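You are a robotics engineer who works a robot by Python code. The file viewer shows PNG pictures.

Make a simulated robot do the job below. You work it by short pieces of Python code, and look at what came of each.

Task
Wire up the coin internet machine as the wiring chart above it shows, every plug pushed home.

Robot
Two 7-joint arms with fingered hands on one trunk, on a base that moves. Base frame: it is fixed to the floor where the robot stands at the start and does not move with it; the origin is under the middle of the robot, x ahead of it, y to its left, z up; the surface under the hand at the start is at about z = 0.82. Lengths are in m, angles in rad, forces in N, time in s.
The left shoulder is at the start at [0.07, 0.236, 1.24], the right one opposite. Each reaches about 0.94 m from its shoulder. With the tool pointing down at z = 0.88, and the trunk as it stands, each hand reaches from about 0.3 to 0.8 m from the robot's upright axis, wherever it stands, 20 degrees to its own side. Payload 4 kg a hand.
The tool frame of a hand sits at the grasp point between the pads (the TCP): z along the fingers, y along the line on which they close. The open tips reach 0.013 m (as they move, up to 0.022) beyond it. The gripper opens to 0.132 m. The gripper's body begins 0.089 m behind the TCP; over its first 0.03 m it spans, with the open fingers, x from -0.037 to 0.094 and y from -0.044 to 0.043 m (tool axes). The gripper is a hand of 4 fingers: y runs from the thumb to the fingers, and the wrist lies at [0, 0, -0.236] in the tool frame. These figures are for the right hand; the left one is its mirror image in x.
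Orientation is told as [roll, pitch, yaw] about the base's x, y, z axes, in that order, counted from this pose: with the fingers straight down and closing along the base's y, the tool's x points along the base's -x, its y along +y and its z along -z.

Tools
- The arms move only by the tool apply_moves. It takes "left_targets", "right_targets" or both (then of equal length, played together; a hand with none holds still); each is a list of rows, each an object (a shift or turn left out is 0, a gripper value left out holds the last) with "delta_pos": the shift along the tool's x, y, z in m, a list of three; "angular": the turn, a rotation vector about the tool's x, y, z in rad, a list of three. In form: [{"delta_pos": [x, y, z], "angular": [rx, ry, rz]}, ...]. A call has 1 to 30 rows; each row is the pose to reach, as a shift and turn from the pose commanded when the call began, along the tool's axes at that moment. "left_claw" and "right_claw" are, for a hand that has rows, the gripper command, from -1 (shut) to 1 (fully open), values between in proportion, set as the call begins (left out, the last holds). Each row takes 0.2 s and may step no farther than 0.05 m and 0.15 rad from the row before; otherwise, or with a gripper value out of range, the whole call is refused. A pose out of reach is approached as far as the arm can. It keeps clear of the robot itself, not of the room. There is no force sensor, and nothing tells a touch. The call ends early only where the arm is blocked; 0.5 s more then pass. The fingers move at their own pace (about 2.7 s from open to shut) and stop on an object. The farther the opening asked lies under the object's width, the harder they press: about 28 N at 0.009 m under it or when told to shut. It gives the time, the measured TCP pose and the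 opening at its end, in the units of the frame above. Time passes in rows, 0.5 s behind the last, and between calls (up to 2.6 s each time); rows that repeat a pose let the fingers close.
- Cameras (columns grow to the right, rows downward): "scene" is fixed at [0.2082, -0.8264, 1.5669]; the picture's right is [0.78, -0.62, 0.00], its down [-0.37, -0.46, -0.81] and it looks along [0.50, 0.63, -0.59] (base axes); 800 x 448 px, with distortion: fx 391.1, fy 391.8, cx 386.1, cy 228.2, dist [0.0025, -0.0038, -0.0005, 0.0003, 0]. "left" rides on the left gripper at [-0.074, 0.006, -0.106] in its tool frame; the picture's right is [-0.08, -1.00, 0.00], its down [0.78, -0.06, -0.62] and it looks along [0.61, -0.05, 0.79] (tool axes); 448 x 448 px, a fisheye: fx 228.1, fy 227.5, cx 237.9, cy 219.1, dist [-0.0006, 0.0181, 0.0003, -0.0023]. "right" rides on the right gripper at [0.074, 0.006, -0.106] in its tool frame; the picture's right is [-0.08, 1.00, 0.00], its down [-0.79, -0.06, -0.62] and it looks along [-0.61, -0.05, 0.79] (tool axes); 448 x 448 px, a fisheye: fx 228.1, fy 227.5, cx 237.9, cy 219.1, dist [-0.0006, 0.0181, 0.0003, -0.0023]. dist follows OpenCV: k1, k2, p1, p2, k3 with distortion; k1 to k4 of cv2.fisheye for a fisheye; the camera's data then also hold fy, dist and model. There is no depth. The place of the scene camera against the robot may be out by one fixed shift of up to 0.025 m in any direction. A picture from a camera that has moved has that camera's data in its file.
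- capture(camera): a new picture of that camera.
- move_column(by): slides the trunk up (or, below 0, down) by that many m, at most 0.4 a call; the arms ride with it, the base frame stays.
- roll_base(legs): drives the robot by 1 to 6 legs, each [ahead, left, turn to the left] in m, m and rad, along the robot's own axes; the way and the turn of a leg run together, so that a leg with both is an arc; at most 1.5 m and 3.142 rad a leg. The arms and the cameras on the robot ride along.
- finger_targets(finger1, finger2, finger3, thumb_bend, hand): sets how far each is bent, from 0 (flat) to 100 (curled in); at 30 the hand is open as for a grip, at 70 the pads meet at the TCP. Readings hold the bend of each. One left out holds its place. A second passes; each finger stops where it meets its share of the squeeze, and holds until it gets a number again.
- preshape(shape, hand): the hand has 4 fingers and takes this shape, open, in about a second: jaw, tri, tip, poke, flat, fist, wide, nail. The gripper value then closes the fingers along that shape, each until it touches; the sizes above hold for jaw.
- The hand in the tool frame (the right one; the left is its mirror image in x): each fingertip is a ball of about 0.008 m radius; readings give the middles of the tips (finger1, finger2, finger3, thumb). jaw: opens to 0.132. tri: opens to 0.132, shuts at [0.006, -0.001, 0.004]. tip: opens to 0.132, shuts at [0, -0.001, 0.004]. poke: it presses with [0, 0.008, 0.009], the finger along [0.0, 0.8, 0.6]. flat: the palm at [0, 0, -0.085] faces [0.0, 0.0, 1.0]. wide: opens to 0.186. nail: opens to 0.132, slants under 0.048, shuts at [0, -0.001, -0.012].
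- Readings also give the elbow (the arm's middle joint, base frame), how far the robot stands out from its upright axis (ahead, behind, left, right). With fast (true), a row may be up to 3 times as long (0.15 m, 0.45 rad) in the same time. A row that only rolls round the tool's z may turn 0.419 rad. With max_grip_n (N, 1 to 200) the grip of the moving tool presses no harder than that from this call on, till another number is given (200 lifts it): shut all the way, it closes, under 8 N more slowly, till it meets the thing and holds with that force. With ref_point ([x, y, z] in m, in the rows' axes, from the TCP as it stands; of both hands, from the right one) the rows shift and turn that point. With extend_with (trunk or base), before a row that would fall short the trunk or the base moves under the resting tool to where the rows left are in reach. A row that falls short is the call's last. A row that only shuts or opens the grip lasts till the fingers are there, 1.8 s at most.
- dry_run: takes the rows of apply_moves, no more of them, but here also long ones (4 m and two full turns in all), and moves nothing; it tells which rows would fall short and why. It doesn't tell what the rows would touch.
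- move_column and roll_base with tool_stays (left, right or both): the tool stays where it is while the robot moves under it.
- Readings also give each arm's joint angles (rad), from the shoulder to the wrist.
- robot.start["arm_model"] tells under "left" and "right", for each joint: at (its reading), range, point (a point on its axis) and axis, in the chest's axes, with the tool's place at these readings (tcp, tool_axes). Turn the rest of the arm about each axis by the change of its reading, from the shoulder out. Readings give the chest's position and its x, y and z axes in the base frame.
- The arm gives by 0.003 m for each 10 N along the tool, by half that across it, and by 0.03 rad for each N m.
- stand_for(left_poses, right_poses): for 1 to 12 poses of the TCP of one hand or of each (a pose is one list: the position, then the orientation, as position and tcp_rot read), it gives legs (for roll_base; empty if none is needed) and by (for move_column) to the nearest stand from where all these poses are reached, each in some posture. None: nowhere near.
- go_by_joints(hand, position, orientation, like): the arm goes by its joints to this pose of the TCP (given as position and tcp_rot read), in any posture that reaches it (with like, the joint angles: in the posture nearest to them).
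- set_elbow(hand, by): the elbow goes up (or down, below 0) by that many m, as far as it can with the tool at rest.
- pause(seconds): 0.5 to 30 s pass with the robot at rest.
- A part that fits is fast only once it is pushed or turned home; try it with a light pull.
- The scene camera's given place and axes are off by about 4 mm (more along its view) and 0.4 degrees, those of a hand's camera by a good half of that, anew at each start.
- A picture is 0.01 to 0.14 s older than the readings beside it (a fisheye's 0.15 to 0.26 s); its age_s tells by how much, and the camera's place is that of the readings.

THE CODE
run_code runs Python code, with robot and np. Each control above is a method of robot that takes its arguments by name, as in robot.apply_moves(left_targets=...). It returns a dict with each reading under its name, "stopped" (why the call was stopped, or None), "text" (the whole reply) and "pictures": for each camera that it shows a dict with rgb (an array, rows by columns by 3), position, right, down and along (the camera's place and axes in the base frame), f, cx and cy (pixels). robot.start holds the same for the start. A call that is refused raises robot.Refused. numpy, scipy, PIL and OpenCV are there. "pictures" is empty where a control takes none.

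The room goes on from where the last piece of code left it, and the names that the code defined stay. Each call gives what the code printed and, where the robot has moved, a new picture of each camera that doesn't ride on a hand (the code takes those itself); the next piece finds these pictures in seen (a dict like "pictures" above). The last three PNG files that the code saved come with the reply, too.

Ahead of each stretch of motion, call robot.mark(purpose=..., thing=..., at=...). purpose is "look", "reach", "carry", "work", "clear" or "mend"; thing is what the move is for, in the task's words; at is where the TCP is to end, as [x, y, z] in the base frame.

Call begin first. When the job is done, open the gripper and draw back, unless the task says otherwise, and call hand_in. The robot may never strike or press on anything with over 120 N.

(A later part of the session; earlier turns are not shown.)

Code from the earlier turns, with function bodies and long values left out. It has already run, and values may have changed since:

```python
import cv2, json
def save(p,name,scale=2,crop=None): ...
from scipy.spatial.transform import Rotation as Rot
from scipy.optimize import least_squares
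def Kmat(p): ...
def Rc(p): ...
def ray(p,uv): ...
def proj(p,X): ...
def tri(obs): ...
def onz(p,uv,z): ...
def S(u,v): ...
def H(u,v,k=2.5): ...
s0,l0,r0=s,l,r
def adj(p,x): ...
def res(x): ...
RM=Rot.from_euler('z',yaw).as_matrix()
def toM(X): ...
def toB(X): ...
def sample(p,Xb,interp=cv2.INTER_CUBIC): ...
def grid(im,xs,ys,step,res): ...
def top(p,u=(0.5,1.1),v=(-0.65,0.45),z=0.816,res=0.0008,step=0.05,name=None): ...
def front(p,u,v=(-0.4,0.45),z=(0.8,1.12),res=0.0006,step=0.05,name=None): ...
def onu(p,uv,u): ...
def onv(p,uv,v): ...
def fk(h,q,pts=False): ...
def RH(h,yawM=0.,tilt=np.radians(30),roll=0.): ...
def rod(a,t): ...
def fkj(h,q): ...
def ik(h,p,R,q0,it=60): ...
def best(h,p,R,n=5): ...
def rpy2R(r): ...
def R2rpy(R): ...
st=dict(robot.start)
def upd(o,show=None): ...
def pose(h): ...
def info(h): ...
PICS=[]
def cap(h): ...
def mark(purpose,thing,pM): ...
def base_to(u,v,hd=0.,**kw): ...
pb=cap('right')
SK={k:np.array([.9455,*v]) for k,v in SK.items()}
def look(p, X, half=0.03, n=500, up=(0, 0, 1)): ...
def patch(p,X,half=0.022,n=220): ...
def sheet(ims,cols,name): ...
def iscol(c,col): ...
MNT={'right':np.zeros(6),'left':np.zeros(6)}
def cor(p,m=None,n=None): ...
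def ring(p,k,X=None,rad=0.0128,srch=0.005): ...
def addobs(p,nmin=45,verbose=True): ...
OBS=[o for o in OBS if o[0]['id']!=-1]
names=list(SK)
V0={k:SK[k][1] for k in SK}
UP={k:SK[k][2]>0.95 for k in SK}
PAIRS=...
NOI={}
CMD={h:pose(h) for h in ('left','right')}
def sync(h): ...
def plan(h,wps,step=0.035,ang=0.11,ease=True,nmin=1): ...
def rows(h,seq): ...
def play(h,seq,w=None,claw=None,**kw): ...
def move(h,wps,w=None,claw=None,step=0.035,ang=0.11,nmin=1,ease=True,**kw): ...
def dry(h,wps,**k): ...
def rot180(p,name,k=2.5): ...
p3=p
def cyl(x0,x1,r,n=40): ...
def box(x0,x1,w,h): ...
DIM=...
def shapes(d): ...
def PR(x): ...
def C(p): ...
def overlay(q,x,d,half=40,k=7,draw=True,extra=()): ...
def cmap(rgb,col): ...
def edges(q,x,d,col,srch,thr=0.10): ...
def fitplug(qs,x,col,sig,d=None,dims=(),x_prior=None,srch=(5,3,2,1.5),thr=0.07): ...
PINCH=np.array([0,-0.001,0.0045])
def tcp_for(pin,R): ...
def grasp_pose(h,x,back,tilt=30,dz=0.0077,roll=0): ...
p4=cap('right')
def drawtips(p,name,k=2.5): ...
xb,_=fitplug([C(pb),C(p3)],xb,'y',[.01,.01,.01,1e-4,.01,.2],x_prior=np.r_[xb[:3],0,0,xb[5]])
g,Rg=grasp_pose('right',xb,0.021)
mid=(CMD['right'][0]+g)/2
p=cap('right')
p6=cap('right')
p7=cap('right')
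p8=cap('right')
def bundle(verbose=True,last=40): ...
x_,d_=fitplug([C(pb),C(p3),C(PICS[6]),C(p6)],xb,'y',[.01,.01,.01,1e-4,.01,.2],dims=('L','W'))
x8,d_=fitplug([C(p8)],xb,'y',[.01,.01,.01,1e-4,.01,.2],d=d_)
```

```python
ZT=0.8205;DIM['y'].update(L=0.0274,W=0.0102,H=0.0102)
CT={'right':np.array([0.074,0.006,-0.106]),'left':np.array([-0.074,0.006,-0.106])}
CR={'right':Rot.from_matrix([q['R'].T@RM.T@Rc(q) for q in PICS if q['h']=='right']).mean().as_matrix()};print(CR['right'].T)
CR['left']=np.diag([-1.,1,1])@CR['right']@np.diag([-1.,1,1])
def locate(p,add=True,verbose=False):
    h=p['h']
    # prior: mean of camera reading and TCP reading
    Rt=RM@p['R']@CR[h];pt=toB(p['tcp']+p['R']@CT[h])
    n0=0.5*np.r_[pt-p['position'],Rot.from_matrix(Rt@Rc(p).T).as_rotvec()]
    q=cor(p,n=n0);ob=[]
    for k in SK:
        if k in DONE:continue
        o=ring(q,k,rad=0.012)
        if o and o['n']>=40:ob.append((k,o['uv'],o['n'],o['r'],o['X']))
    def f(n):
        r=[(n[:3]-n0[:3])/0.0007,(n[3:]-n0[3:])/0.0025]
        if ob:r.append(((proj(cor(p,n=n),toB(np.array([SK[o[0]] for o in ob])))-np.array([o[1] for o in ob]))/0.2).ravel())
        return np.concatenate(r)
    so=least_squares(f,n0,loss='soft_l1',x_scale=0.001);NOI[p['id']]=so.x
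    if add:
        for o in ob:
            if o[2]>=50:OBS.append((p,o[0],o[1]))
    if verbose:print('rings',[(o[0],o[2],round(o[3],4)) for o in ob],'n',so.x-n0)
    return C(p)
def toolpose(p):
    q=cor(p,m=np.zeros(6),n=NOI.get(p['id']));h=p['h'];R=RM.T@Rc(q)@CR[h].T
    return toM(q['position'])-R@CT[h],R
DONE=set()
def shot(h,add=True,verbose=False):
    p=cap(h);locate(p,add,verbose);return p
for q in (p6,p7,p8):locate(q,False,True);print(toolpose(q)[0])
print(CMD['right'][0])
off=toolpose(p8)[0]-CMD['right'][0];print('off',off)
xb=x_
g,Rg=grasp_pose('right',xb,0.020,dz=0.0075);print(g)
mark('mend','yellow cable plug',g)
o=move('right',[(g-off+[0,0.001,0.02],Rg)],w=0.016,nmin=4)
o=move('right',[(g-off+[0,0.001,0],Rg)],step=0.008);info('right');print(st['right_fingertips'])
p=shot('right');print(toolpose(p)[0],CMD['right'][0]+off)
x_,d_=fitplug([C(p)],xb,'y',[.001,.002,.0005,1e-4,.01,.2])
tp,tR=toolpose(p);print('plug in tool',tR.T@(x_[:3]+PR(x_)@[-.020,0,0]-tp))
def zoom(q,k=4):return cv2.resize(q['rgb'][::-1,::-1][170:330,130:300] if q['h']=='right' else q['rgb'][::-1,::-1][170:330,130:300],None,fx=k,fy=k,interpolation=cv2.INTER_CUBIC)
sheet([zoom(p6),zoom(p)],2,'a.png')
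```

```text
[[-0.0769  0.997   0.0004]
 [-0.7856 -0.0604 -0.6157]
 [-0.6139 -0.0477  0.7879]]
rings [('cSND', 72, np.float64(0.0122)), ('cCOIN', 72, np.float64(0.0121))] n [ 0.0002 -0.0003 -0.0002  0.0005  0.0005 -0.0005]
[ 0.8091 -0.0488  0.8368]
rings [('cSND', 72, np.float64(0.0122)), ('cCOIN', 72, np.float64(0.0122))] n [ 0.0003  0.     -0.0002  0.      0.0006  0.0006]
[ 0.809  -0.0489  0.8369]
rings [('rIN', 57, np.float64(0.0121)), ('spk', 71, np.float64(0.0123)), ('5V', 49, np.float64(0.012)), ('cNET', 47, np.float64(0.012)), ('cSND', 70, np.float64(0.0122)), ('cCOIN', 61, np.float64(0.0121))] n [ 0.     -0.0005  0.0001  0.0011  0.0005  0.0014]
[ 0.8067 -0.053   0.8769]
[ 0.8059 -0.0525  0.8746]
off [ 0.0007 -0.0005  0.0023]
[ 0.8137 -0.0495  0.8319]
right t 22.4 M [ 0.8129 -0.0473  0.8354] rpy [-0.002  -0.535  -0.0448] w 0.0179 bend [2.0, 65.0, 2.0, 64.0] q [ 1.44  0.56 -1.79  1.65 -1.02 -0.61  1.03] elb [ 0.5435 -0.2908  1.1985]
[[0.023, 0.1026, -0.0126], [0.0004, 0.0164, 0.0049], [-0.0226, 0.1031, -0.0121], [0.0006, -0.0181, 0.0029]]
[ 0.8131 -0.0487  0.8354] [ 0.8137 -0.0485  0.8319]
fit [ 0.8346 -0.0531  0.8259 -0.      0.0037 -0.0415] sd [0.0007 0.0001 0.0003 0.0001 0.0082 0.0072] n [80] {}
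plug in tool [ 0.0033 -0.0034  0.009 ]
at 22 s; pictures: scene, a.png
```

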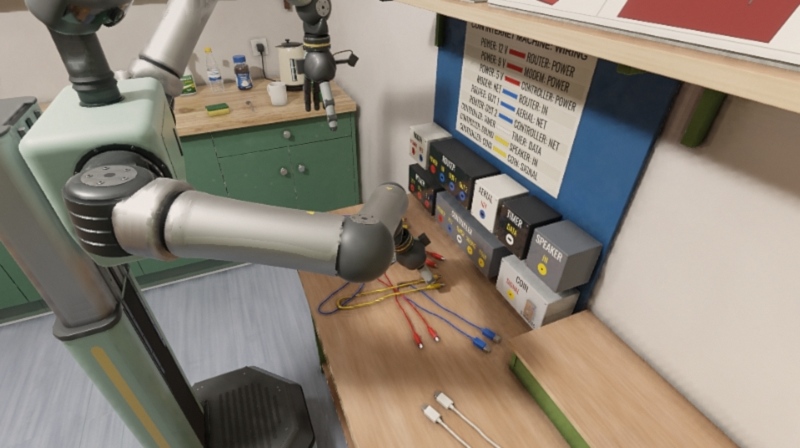

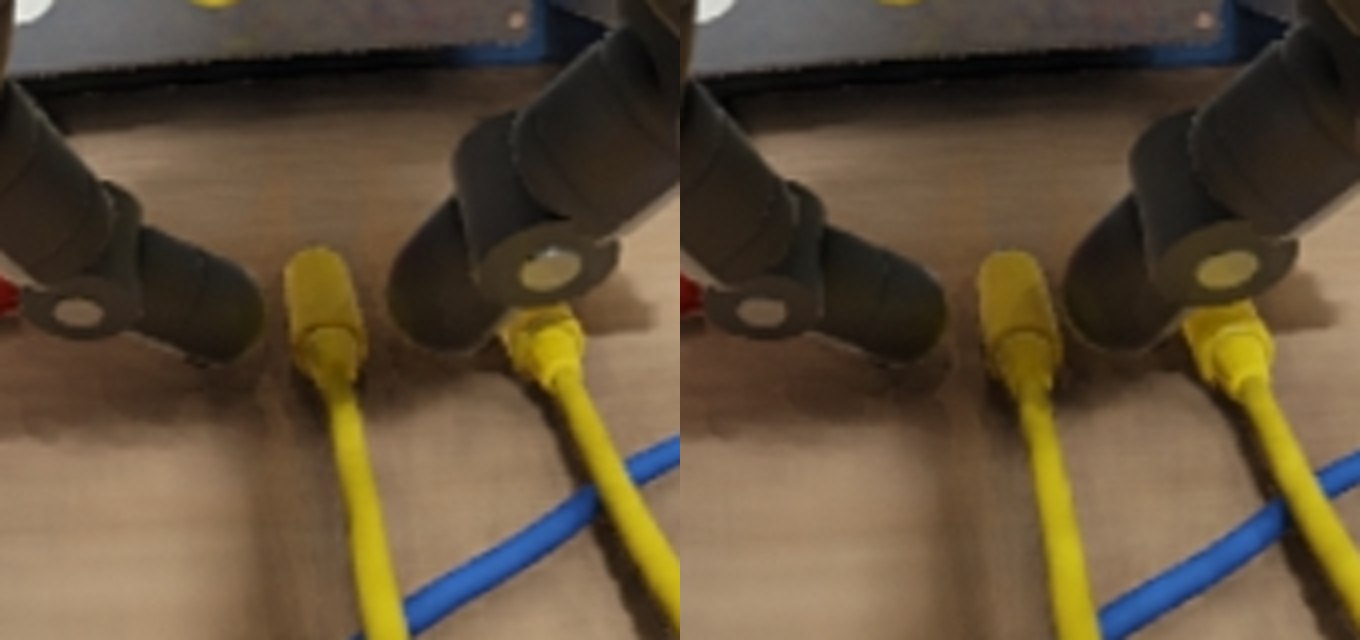

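```python
p0_,R0_=CMD['right'];pin=p0_+R0_@PINCH
Rg=RH('right',xb[5],roll=np.radians(3.5));pin=pin+[0.0015,-0.001,0.0005]
o=move('right',[(tcp_for(pin,Rg),Rg)],nmin=2);info('right')
p9=shot('right');print(toolpose(p9)[0],CMD['right'][0]+off)
o=upd(robot.finger_targets(hand='right',finger1=0,finger2=71,finger3=0,thumb_bend=71));info('right');print(st['right_fingertips'])
p10=shot('right')
sheet([zoom(p9),zoom(p10)],2,'a.png')
```

```text
right t 23.0 M [ 0.812  -0.0504  0.8357] rpy [ 0.056  -0.526  -0.0768] w 0.0167 bend [2.0, 65.0, 2.0, 65.0] q [ 1.43  0.6  -1.78  1.67 -0.97 -0.58  1.  ] elb [ 0.5402 -0.3059  1.1965]
[ 0.8141 -0.0502  0.8364] [ 0.8152 -0.0498  0.8325]
right t 24.2 M [ 0.8145 -0.0499  0.8373] rpy [ 0.058  -0.531  -0.0768] w 0.104 bend [0.0, 70.0, 0.0, 70.0] q [ 1.43  0.61 -1.78  1.67 -0.97 -0.58  1.  ] elb [ 0.5358 -0.3061  1.1963]
[[0.0232, 0.1028, -0.0132], [0.0004, 0.0073, 0.0045], [-0.0229, 0.1031, -0.013], [-0.0001, -0.012, 0.0053]]
at 24 s; pictures: scene, a.png
```

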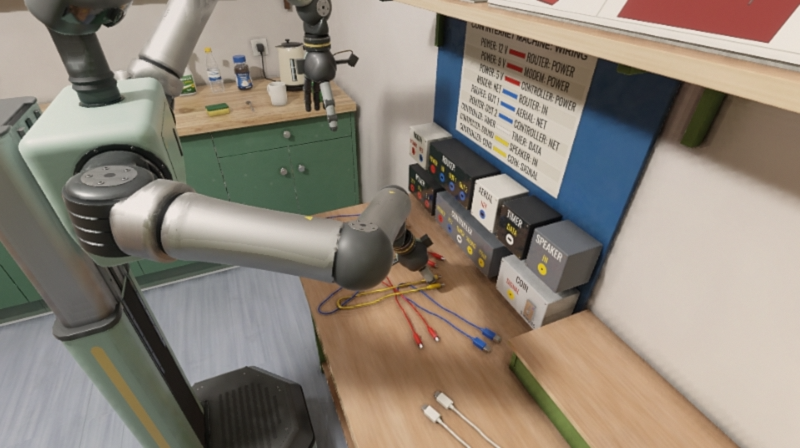

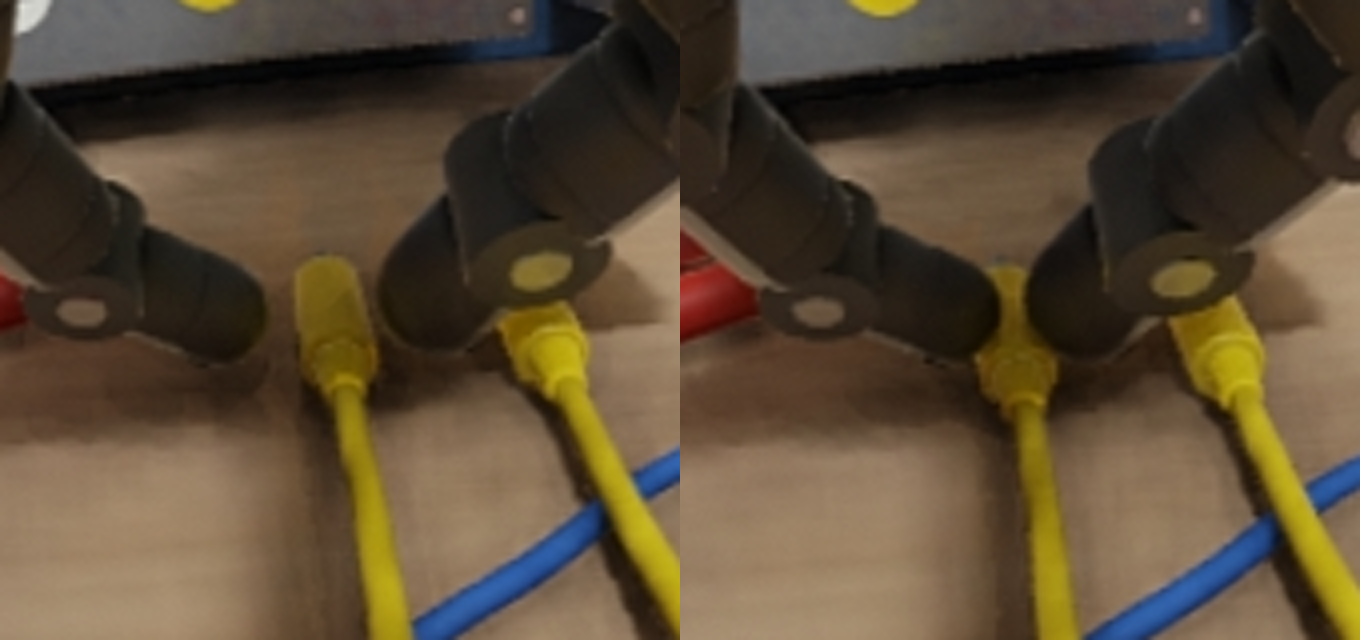

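```python
o=upd(robot.finger_targets(hand='right',finger2=65,thumb_bend=65));info('right');print(st['right_fingertips'])
p11=shot('right');print(toolpose(p11)[0],CMD['right'][0]+off)
p0_,R0_=CMD['right']
o=move('right',[(p0_+[0,0.004,0.003],None),(p0_+[0,0.009,0.003],None),(p0_+[0,0.009,-0.001],None)],step=0.005);info('right');print(st['right_fingertips'])
p12=shot('right');print(toolpose(p12)[0],CMD['right'][0]+off)
sheet([zoom(p11,5),zoom(p12,5)],2,'a.png')
save(cap('scene'),'b.png',10,(390,240,470,310))
```

```text
right t 25.7 M [ 0.8134 -0.0505  0.8363] rpy [ 0.065  -0.529  -0.0798] w 0.1091 bend [0.0, 66.0, 0.0, 66.0] q [ 1.43  0.61 -1.78  1.67 -0.96 -0.58  1.  ] elb [ 0.5388 -0.3081  1.1987]
[[0.0232, 0.1028, -0.0132], [-0.0004, 0.0164, 0.0057], [-0.0229, 0.1031, -0.013], [-0.0003, -0.0168, 0.0034]]
[ 0.8152 -0.0496  0.8378] [ 0.8152 -0.0498  0.8325]
right t 27.3 M [ 0.815  -0.0426  0.8368] rpy [ 0.058  -0.534  -0.0808] w 0.1089 bend [0.0, 66.0, 0.0, 67.0] q [ 1.42  0.58 -1.77  1.66 -0.98 -0.6   1.01] elb [ 0.5419 -0.298   1.1959]
[[0.0232, 0.1028, -0.0132], [-0.0004, 0.0164, 0.0057], [-0.0229, 0.1031, -0.013], [0.0004, -0.0176, 0.0055]]
[ 0.8154 -0.0429  0.8384] [ 0.8152 -0.0408  0.8315]
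at 28 s; pictures: scene, a.png, b.png
```

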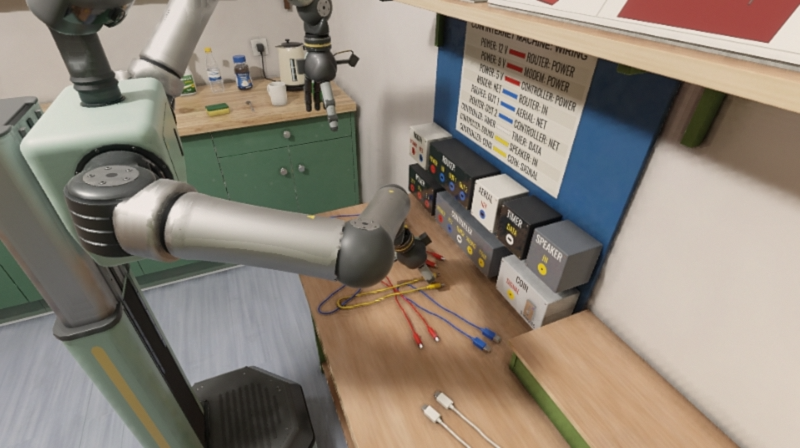

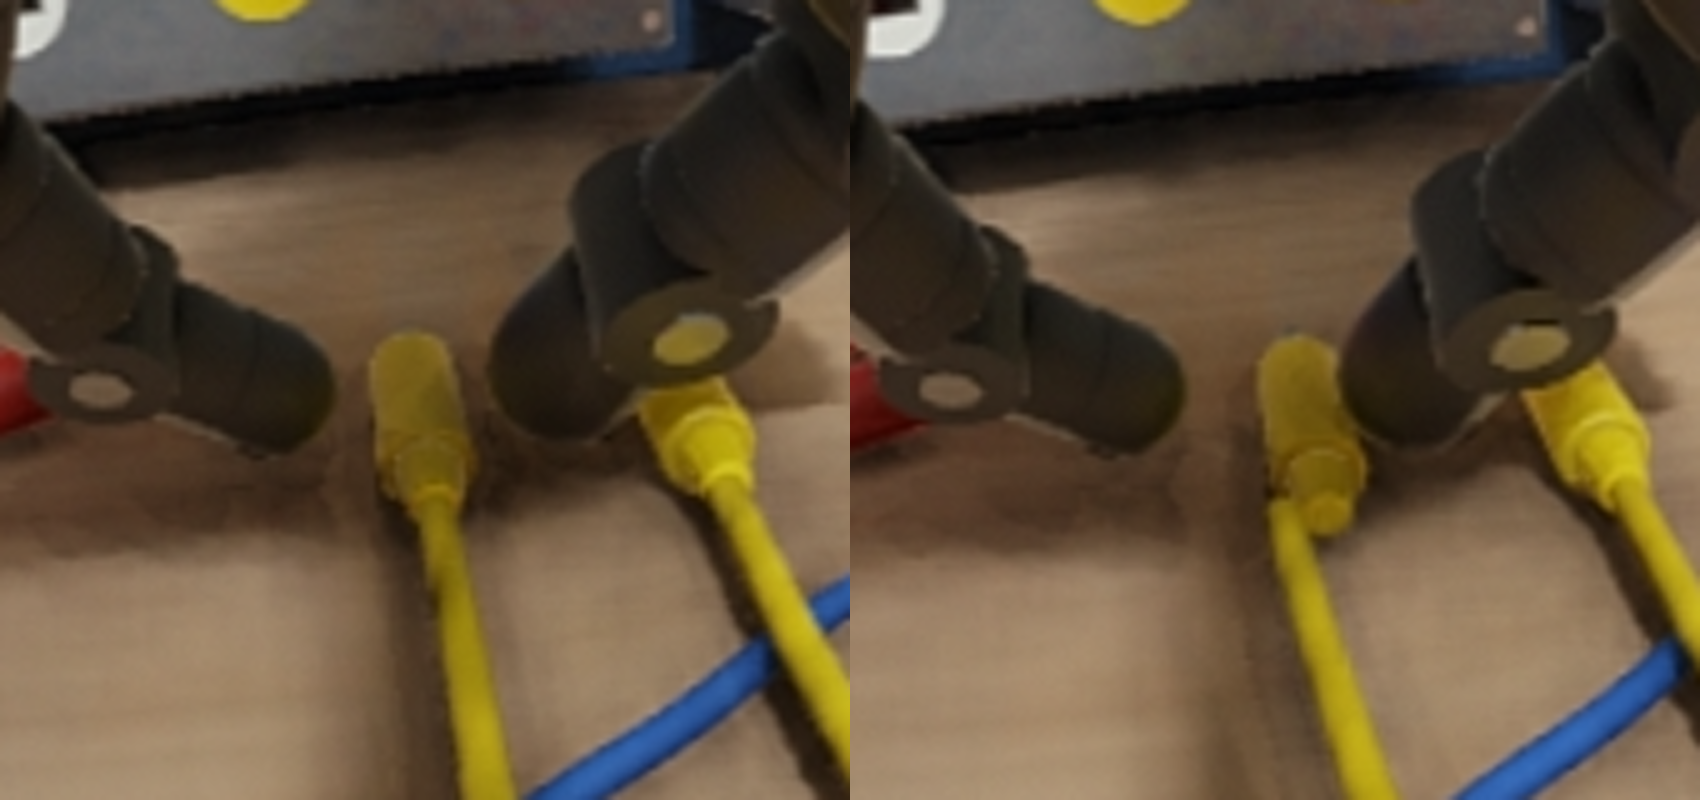

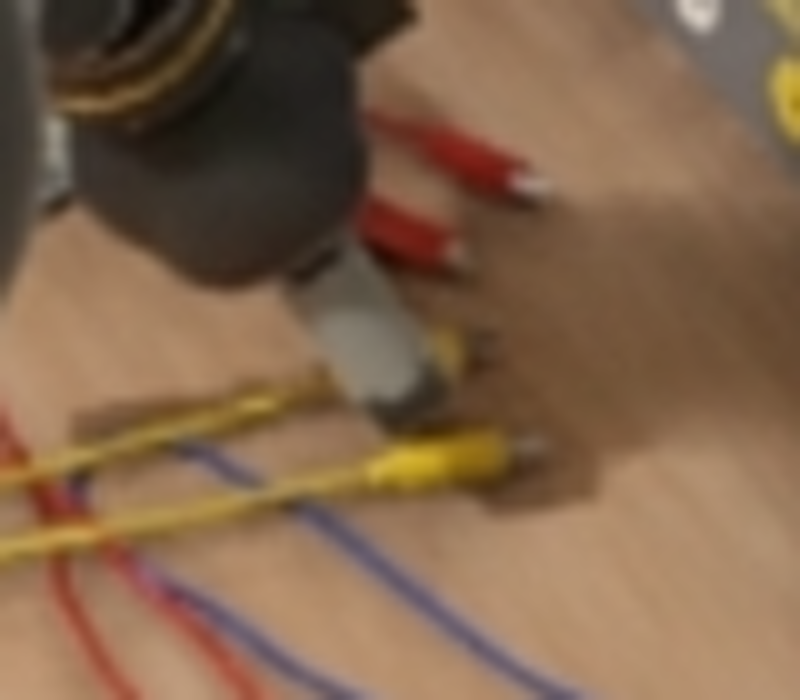

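```python
p13=shot('right',add=False);p14=shot('right',add=False)
sheet([zoom(p13,5),zoom(p14,5)],2,'a.png');drawtips(p14,'b.png',3)
save(cap('left'),'c.png',6,(320,0,448,140))
```

```text
at 28 s; pictures: a.png, b.png, c.png
```

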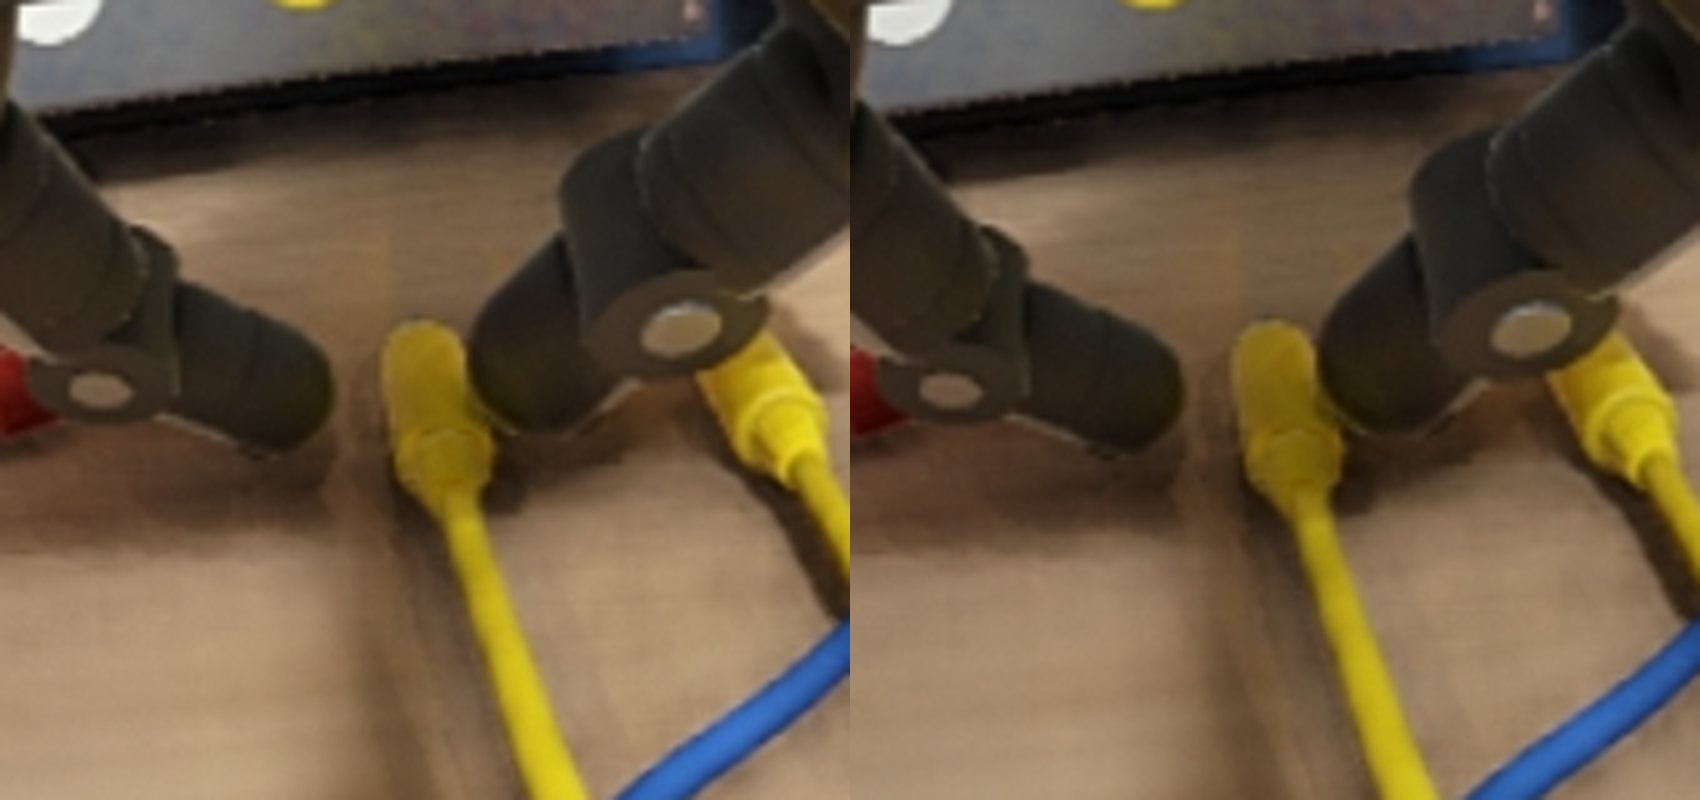

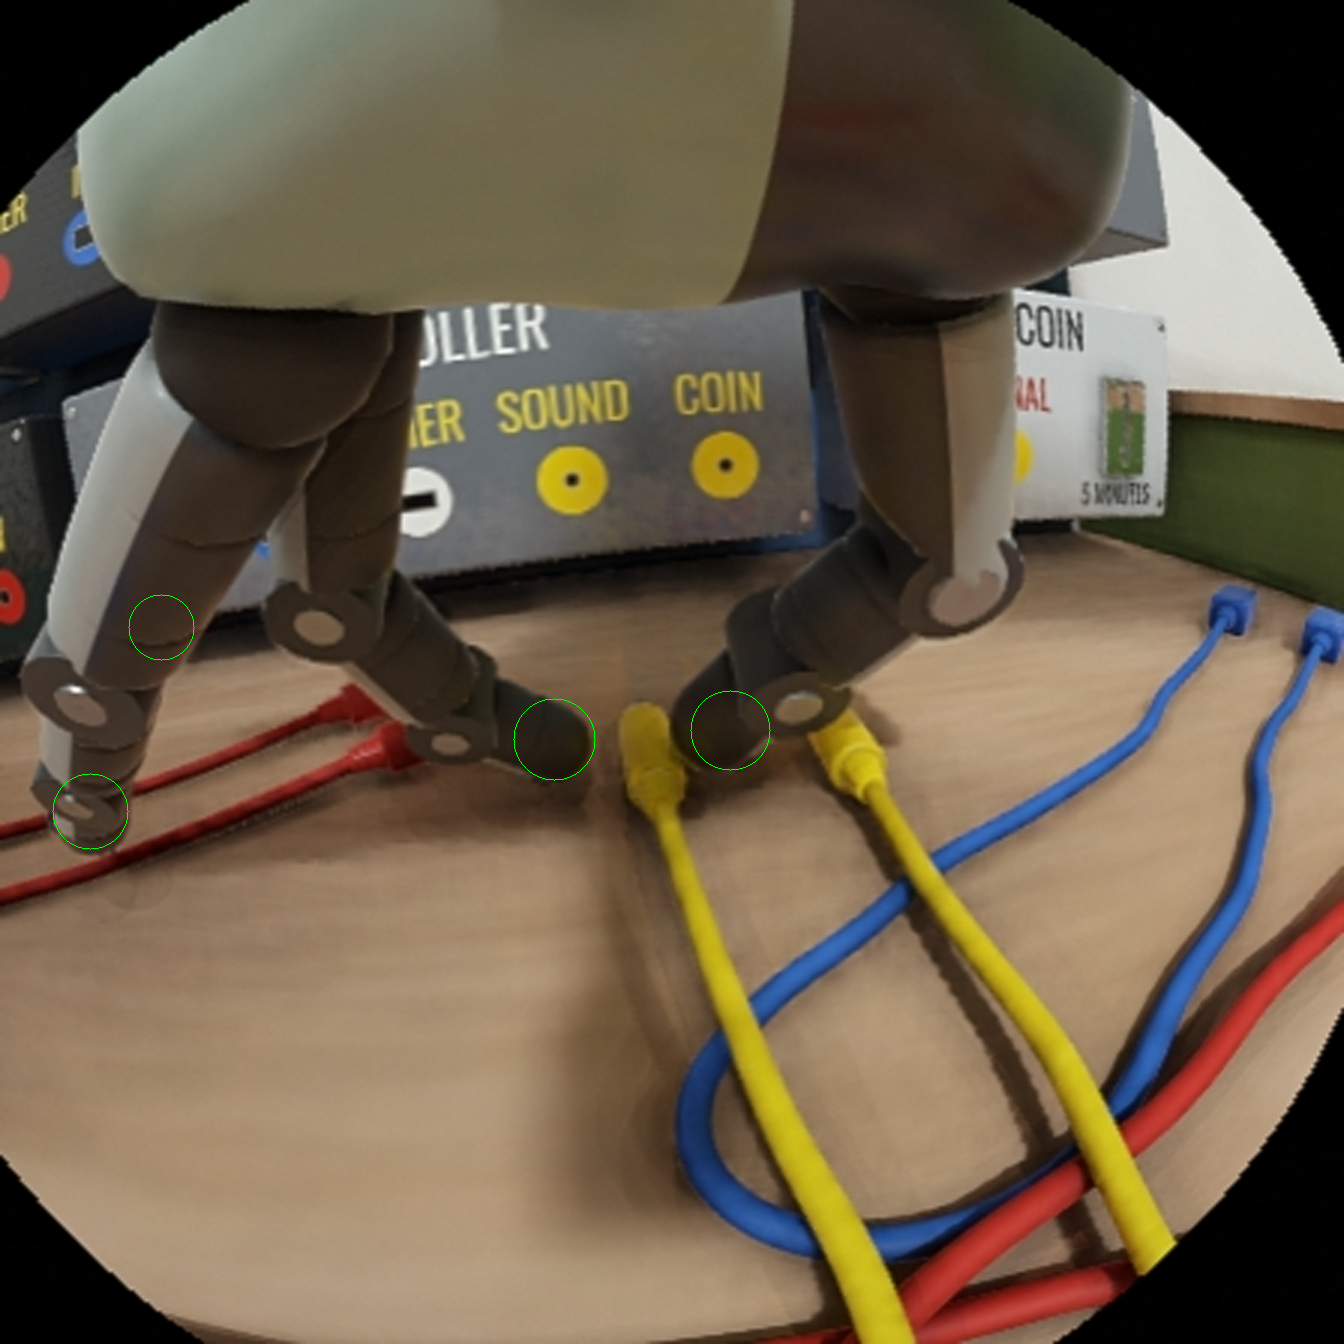

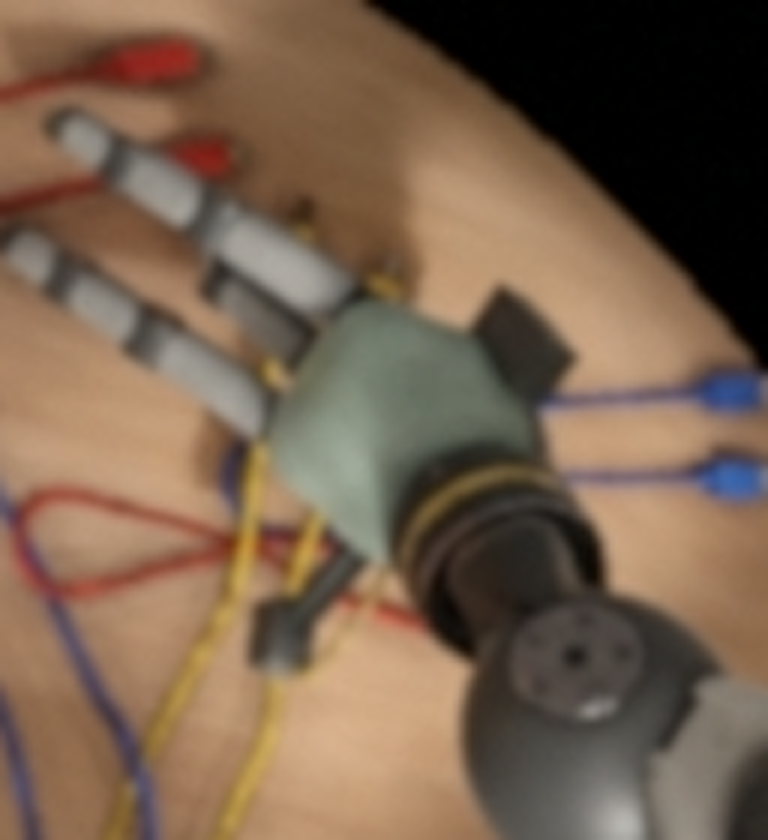

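```python
for q in (p11,p12,p13,p14):
    Rm=RM.T@Rc(q)@CR['right'].T;print(toM(q['position'])-Rm@CT['right'],R2rpy(Rm),toolpose(q)[0])
print(CMD['right'][0]+off)
x_,d_=fitplug([C(p14)],xb+[0,0.005,0,0,0,0],'y',[.002,.004,.0005,1e-4,.01,.2])
tp,tR=toolpose(p14);print('plug in tool',tR.T@(x_[:3]+PR(x_)@[-.020,0,0]-tp))
o=robot.dry_run(right_targets=[{'delta_pos':[0,0,0]}]);print(o.keys(),o['text'])
```

```text
[ 0.8156 -0.0516  0.8374] [ 0.0636 -0.5319 -0.0819] [ 0.8152 -0.0496  0.8378]
[ 0.8161 -0.0425  0.8365] [ 0.0586 -0.5345 -0.0795] [ 0.8154 -0.0429  0.8384]
[ 0.8176 -0.0377  0.8365] [ 0.0671 -0.534  -0.0804] [ 0.8168 -0.0404  0.8356]
[ 0.8176 -0.0377  0.8365] [ 0.0671 -0.534  -0.0804] [ 0.8168 -0.0404  0.8356]
[ 0.8152 -0.0408  0.8315]
fit [ 0.8338 -0.045   0.8262 -0.     -0.0025 -0.043 ] sd [0.0007 0.0001 0.0003 0.0001 0.0083 0.0061] n [89] {}
plug in tool [ 0.007  -0.0044  0.0066]
dict_keys(['stopped', 'text', 'every row is in reach', 'right fingertips at the last pose, as now bent (base frame)', 'pictures']) every row is in reach
right fingertips at the last pose, as now bent (base frame): [[0.78, -0.152, 0.836], [0.78, -0.243, 0.827], [0.817, -0.166, 0.859], [0.768, -0.276, 0.828]]
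at 28 s; pictures: scene
```

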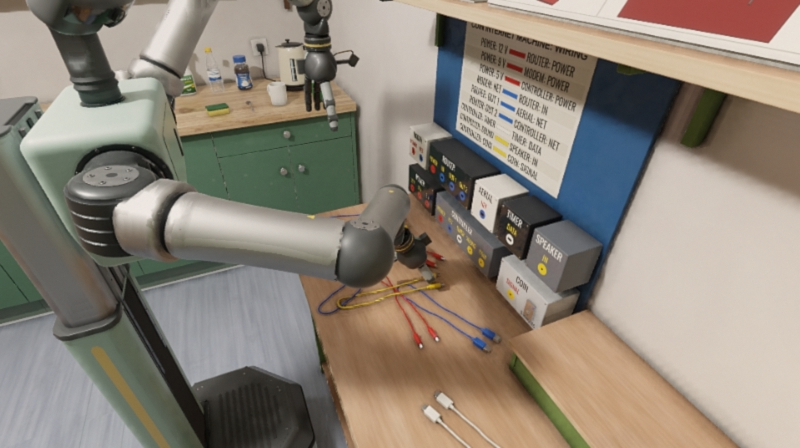

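```python
def z2(q,x0,y0,x1,y1,k,g=0.5):
    im=cv2.resize(np.ascontiguousarray(q['rgb'][::-1,::-1][y0:y1,x0:x1]),None,fx=k,fy=k,interpolation=cv2.INTER_CUBIC)
    return (255*(im/255.)**g).astype(np.uint8)
sheet([z2(q,140,200,300,275,9) for q in (p3,p14,p8)],1,'a.png')
sheet([z2(r0,300,170,380,270,8),z2(r0,70,200,150,300,8),z2(l0,70,170,150,270,8),z2(l0,310,220,390,320,8)],2,'b.png')
```

```text
at 28 s; pictures: b.png
```

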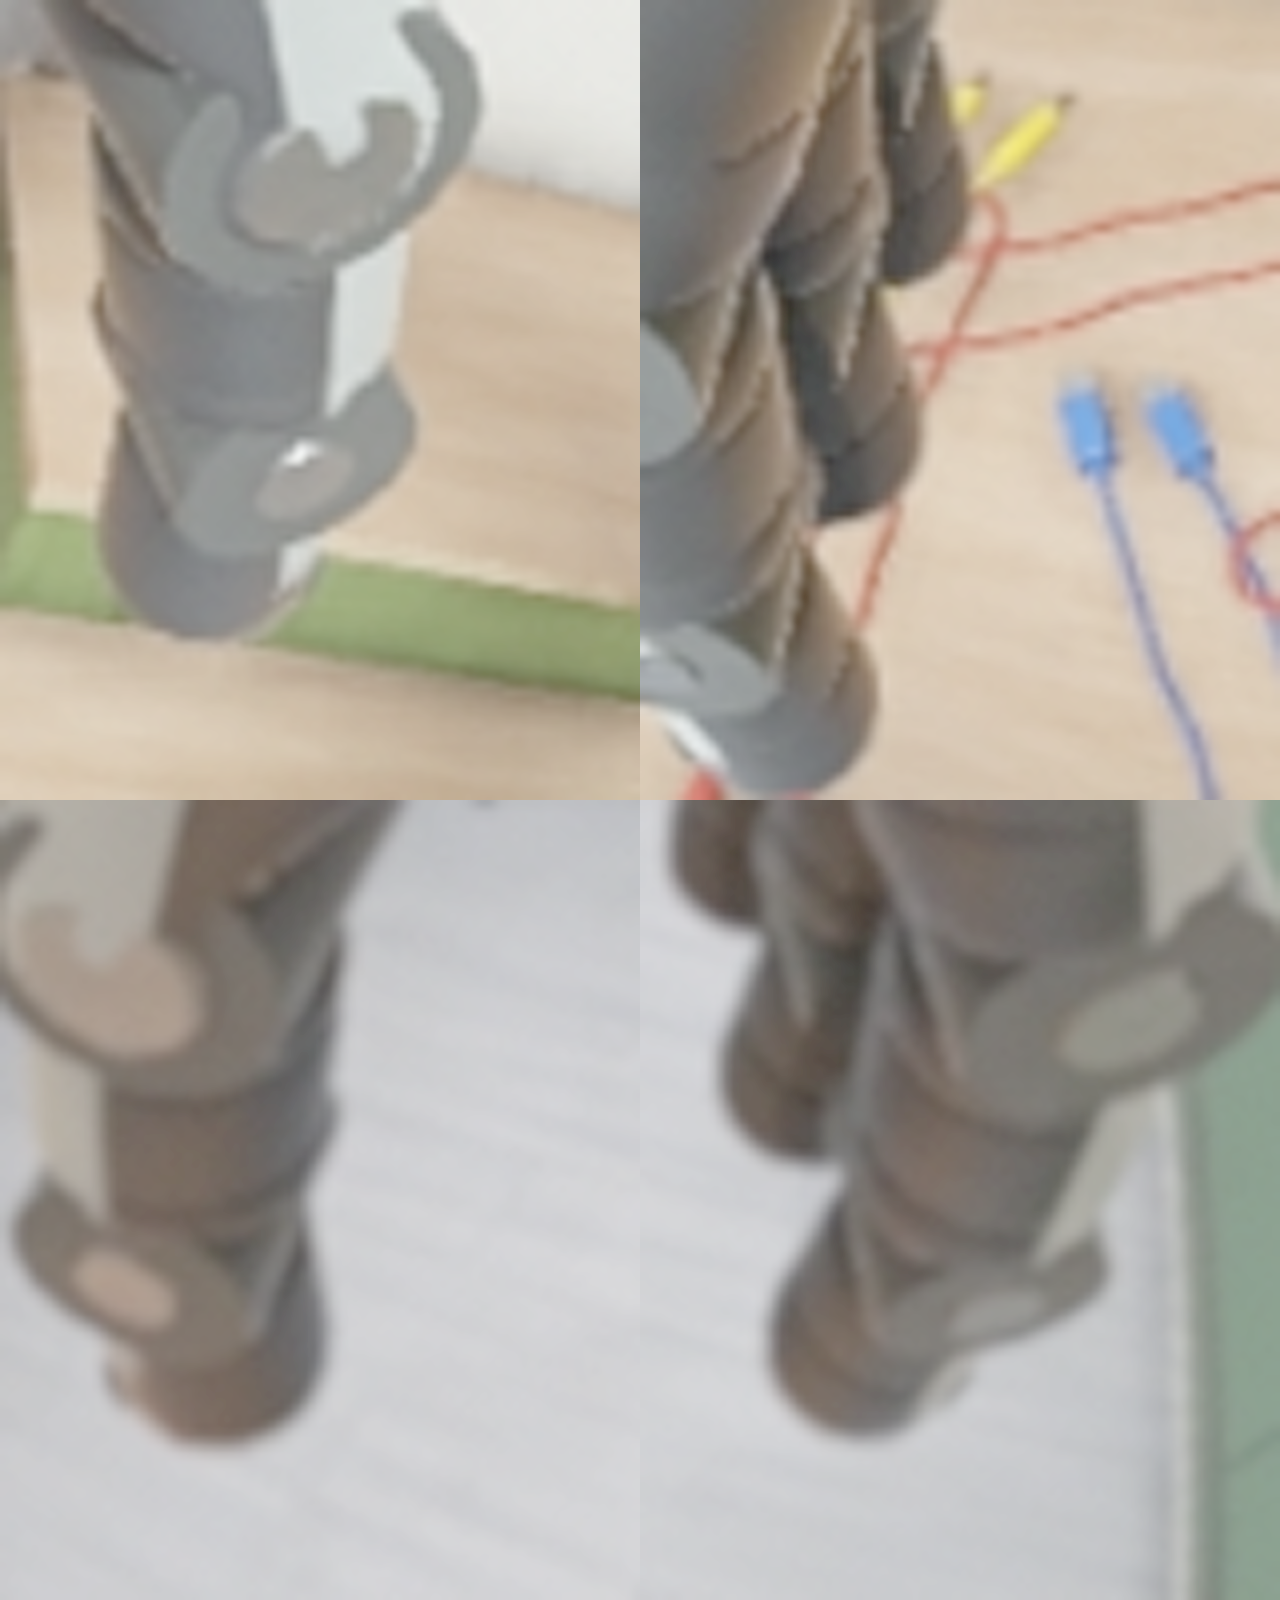

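View /workdir/runs/start0/a.png

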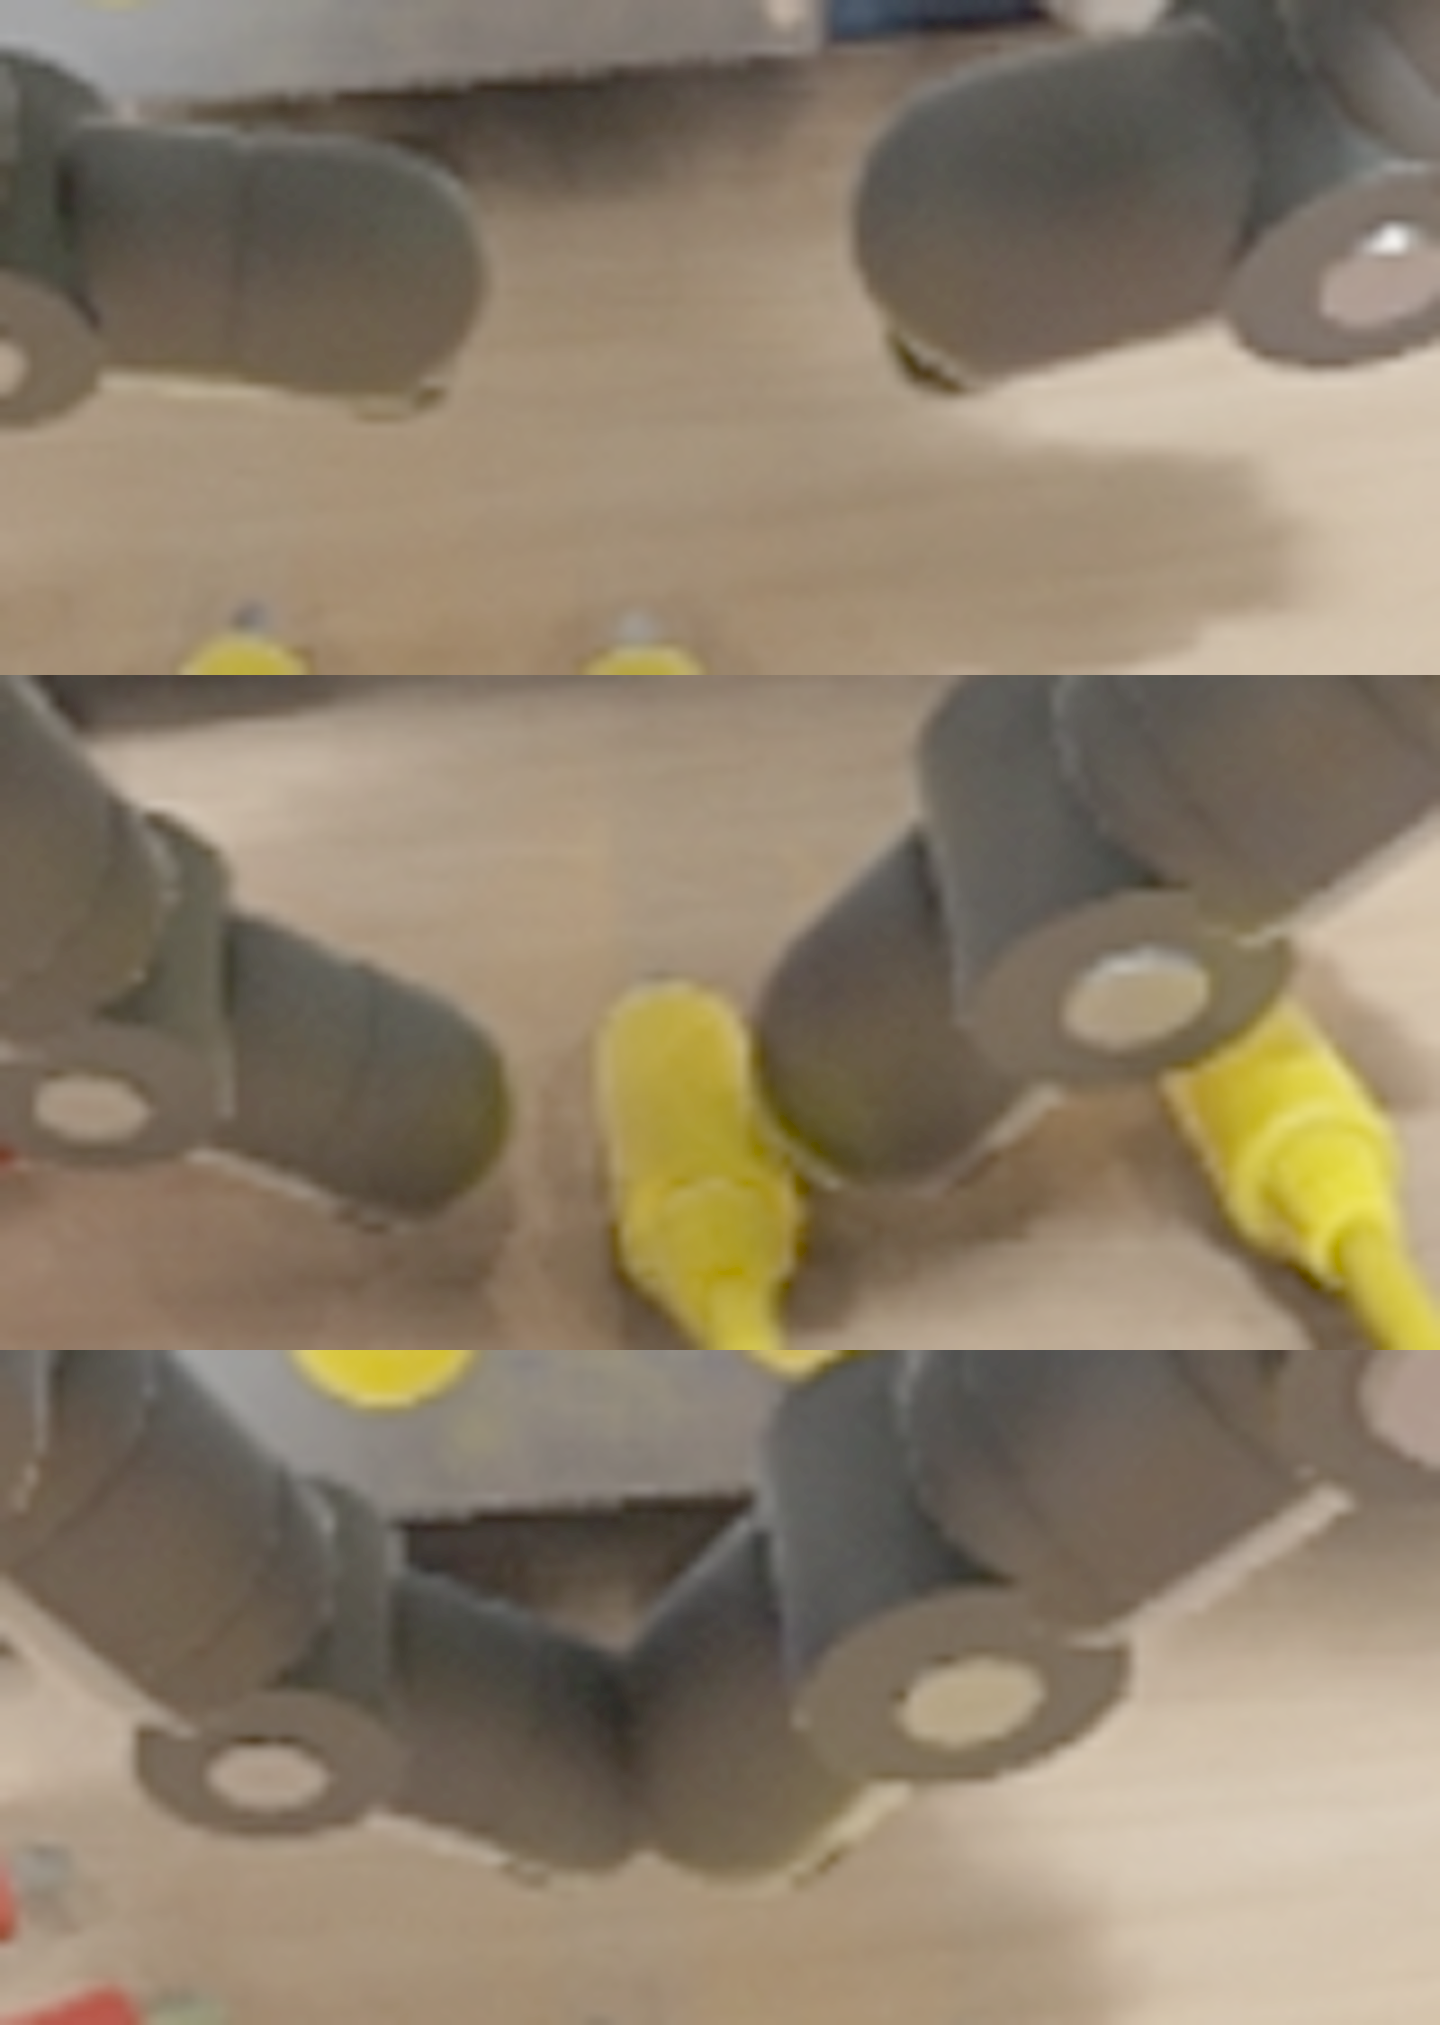

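```python
CMD['right']=(CMD['right'][0]+off,CMD['right'][1])
xb=x_
g,Rg=grasp_pose('right',xb,0.019,dz=0.0095,roll=1);print(g,CMD['right'][0])
mark('mend','yellow cable plug',g)
mid=g.copy();mid[2]=0.838
o=move('right',[(mid,Rg),(g,Rg)],step=0.005,max_grip_n=6)
o=upd(robot.finger_targets(hand='right',finger2=71,thumb_bend=71));info('right');print(st['right_fingertips'])
```

```text
[ 0.8126 -0.0432  0.8339] [ 0.8152 -0.0408  0.8315]
right t 30.0 M [ 0.8112 -0.0428  0.8375] rpy [ 0.014  -0.529  -0.0518] w 0.112 bend [0.0, 69.0, 0.0, 64.0] q [ 1.44  0.56 -1.8   1.66 -1.01 -0.6   1.04] elb [ 0.548  -0.2897  1.1991]
[[0.0232, 0.1028, -0.0132], [0.0, 0.0099, 0.005], [-0.0229, 0.1031, -0.013], [0.0, -0.0202, 0.0039]]
at 30 s; pictures: scene
```

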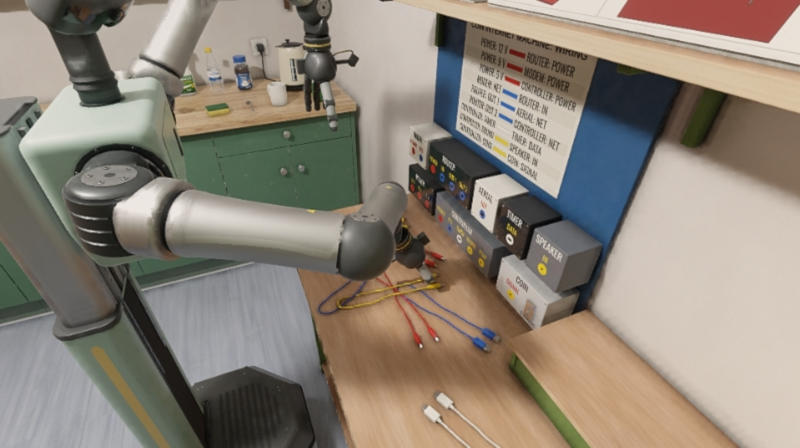

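```python
def rest(p):
    # picture taken at rest, later than the readings: use the camera's own reading for the tool
    R=RM.T@Rc(p)@CR[p['h']].T;p['R']=R;p['tcp']=toM(p['position'])-R@CT[p['h']]
def shot(h,add=True,verbose=False,fresh=False):
    p=cap(h)
    if not fresh:rest(p)
    locate(p,add,verbose);return p
p15=shot('right');print(toolpose(p15)[0],CMD['right'][0])
mark('carry','yellow cable plug',g+[0,0,0.017])
o=move('right',[(g+[0,0,0.017],None)],step=0.006);info('right');print(st['right_fingertips'])
p16=cap('right')
sheet([zoom(p15,5),zoom(p16,5)],2,'a.png')
```

```text
[ 0.8128 -0.0443  0.8365] [ 0.8126 -0.0432  0.8339]
right t 31.5 M [ 0.8118 -0.0422  0.8507] rpy [ 0.021  -0.526  -0.0548] w 0.1105 bend [0.0, 71.0, 0.0, 65.0] q [ 1.46  0.57 -1.78  1.68 -1.04 -0.59  1.06] elb [ 0.5459 -0.2975  1.2054]
[[0.0232, 0.1028, -0.0132], [-0.0006, 0.0067, 0.0036], [-0.0229, 0.1031, -0.013], [0.0001, -0.0186, 0.0037]]
at 32 s; pictures: scene, a.png
```

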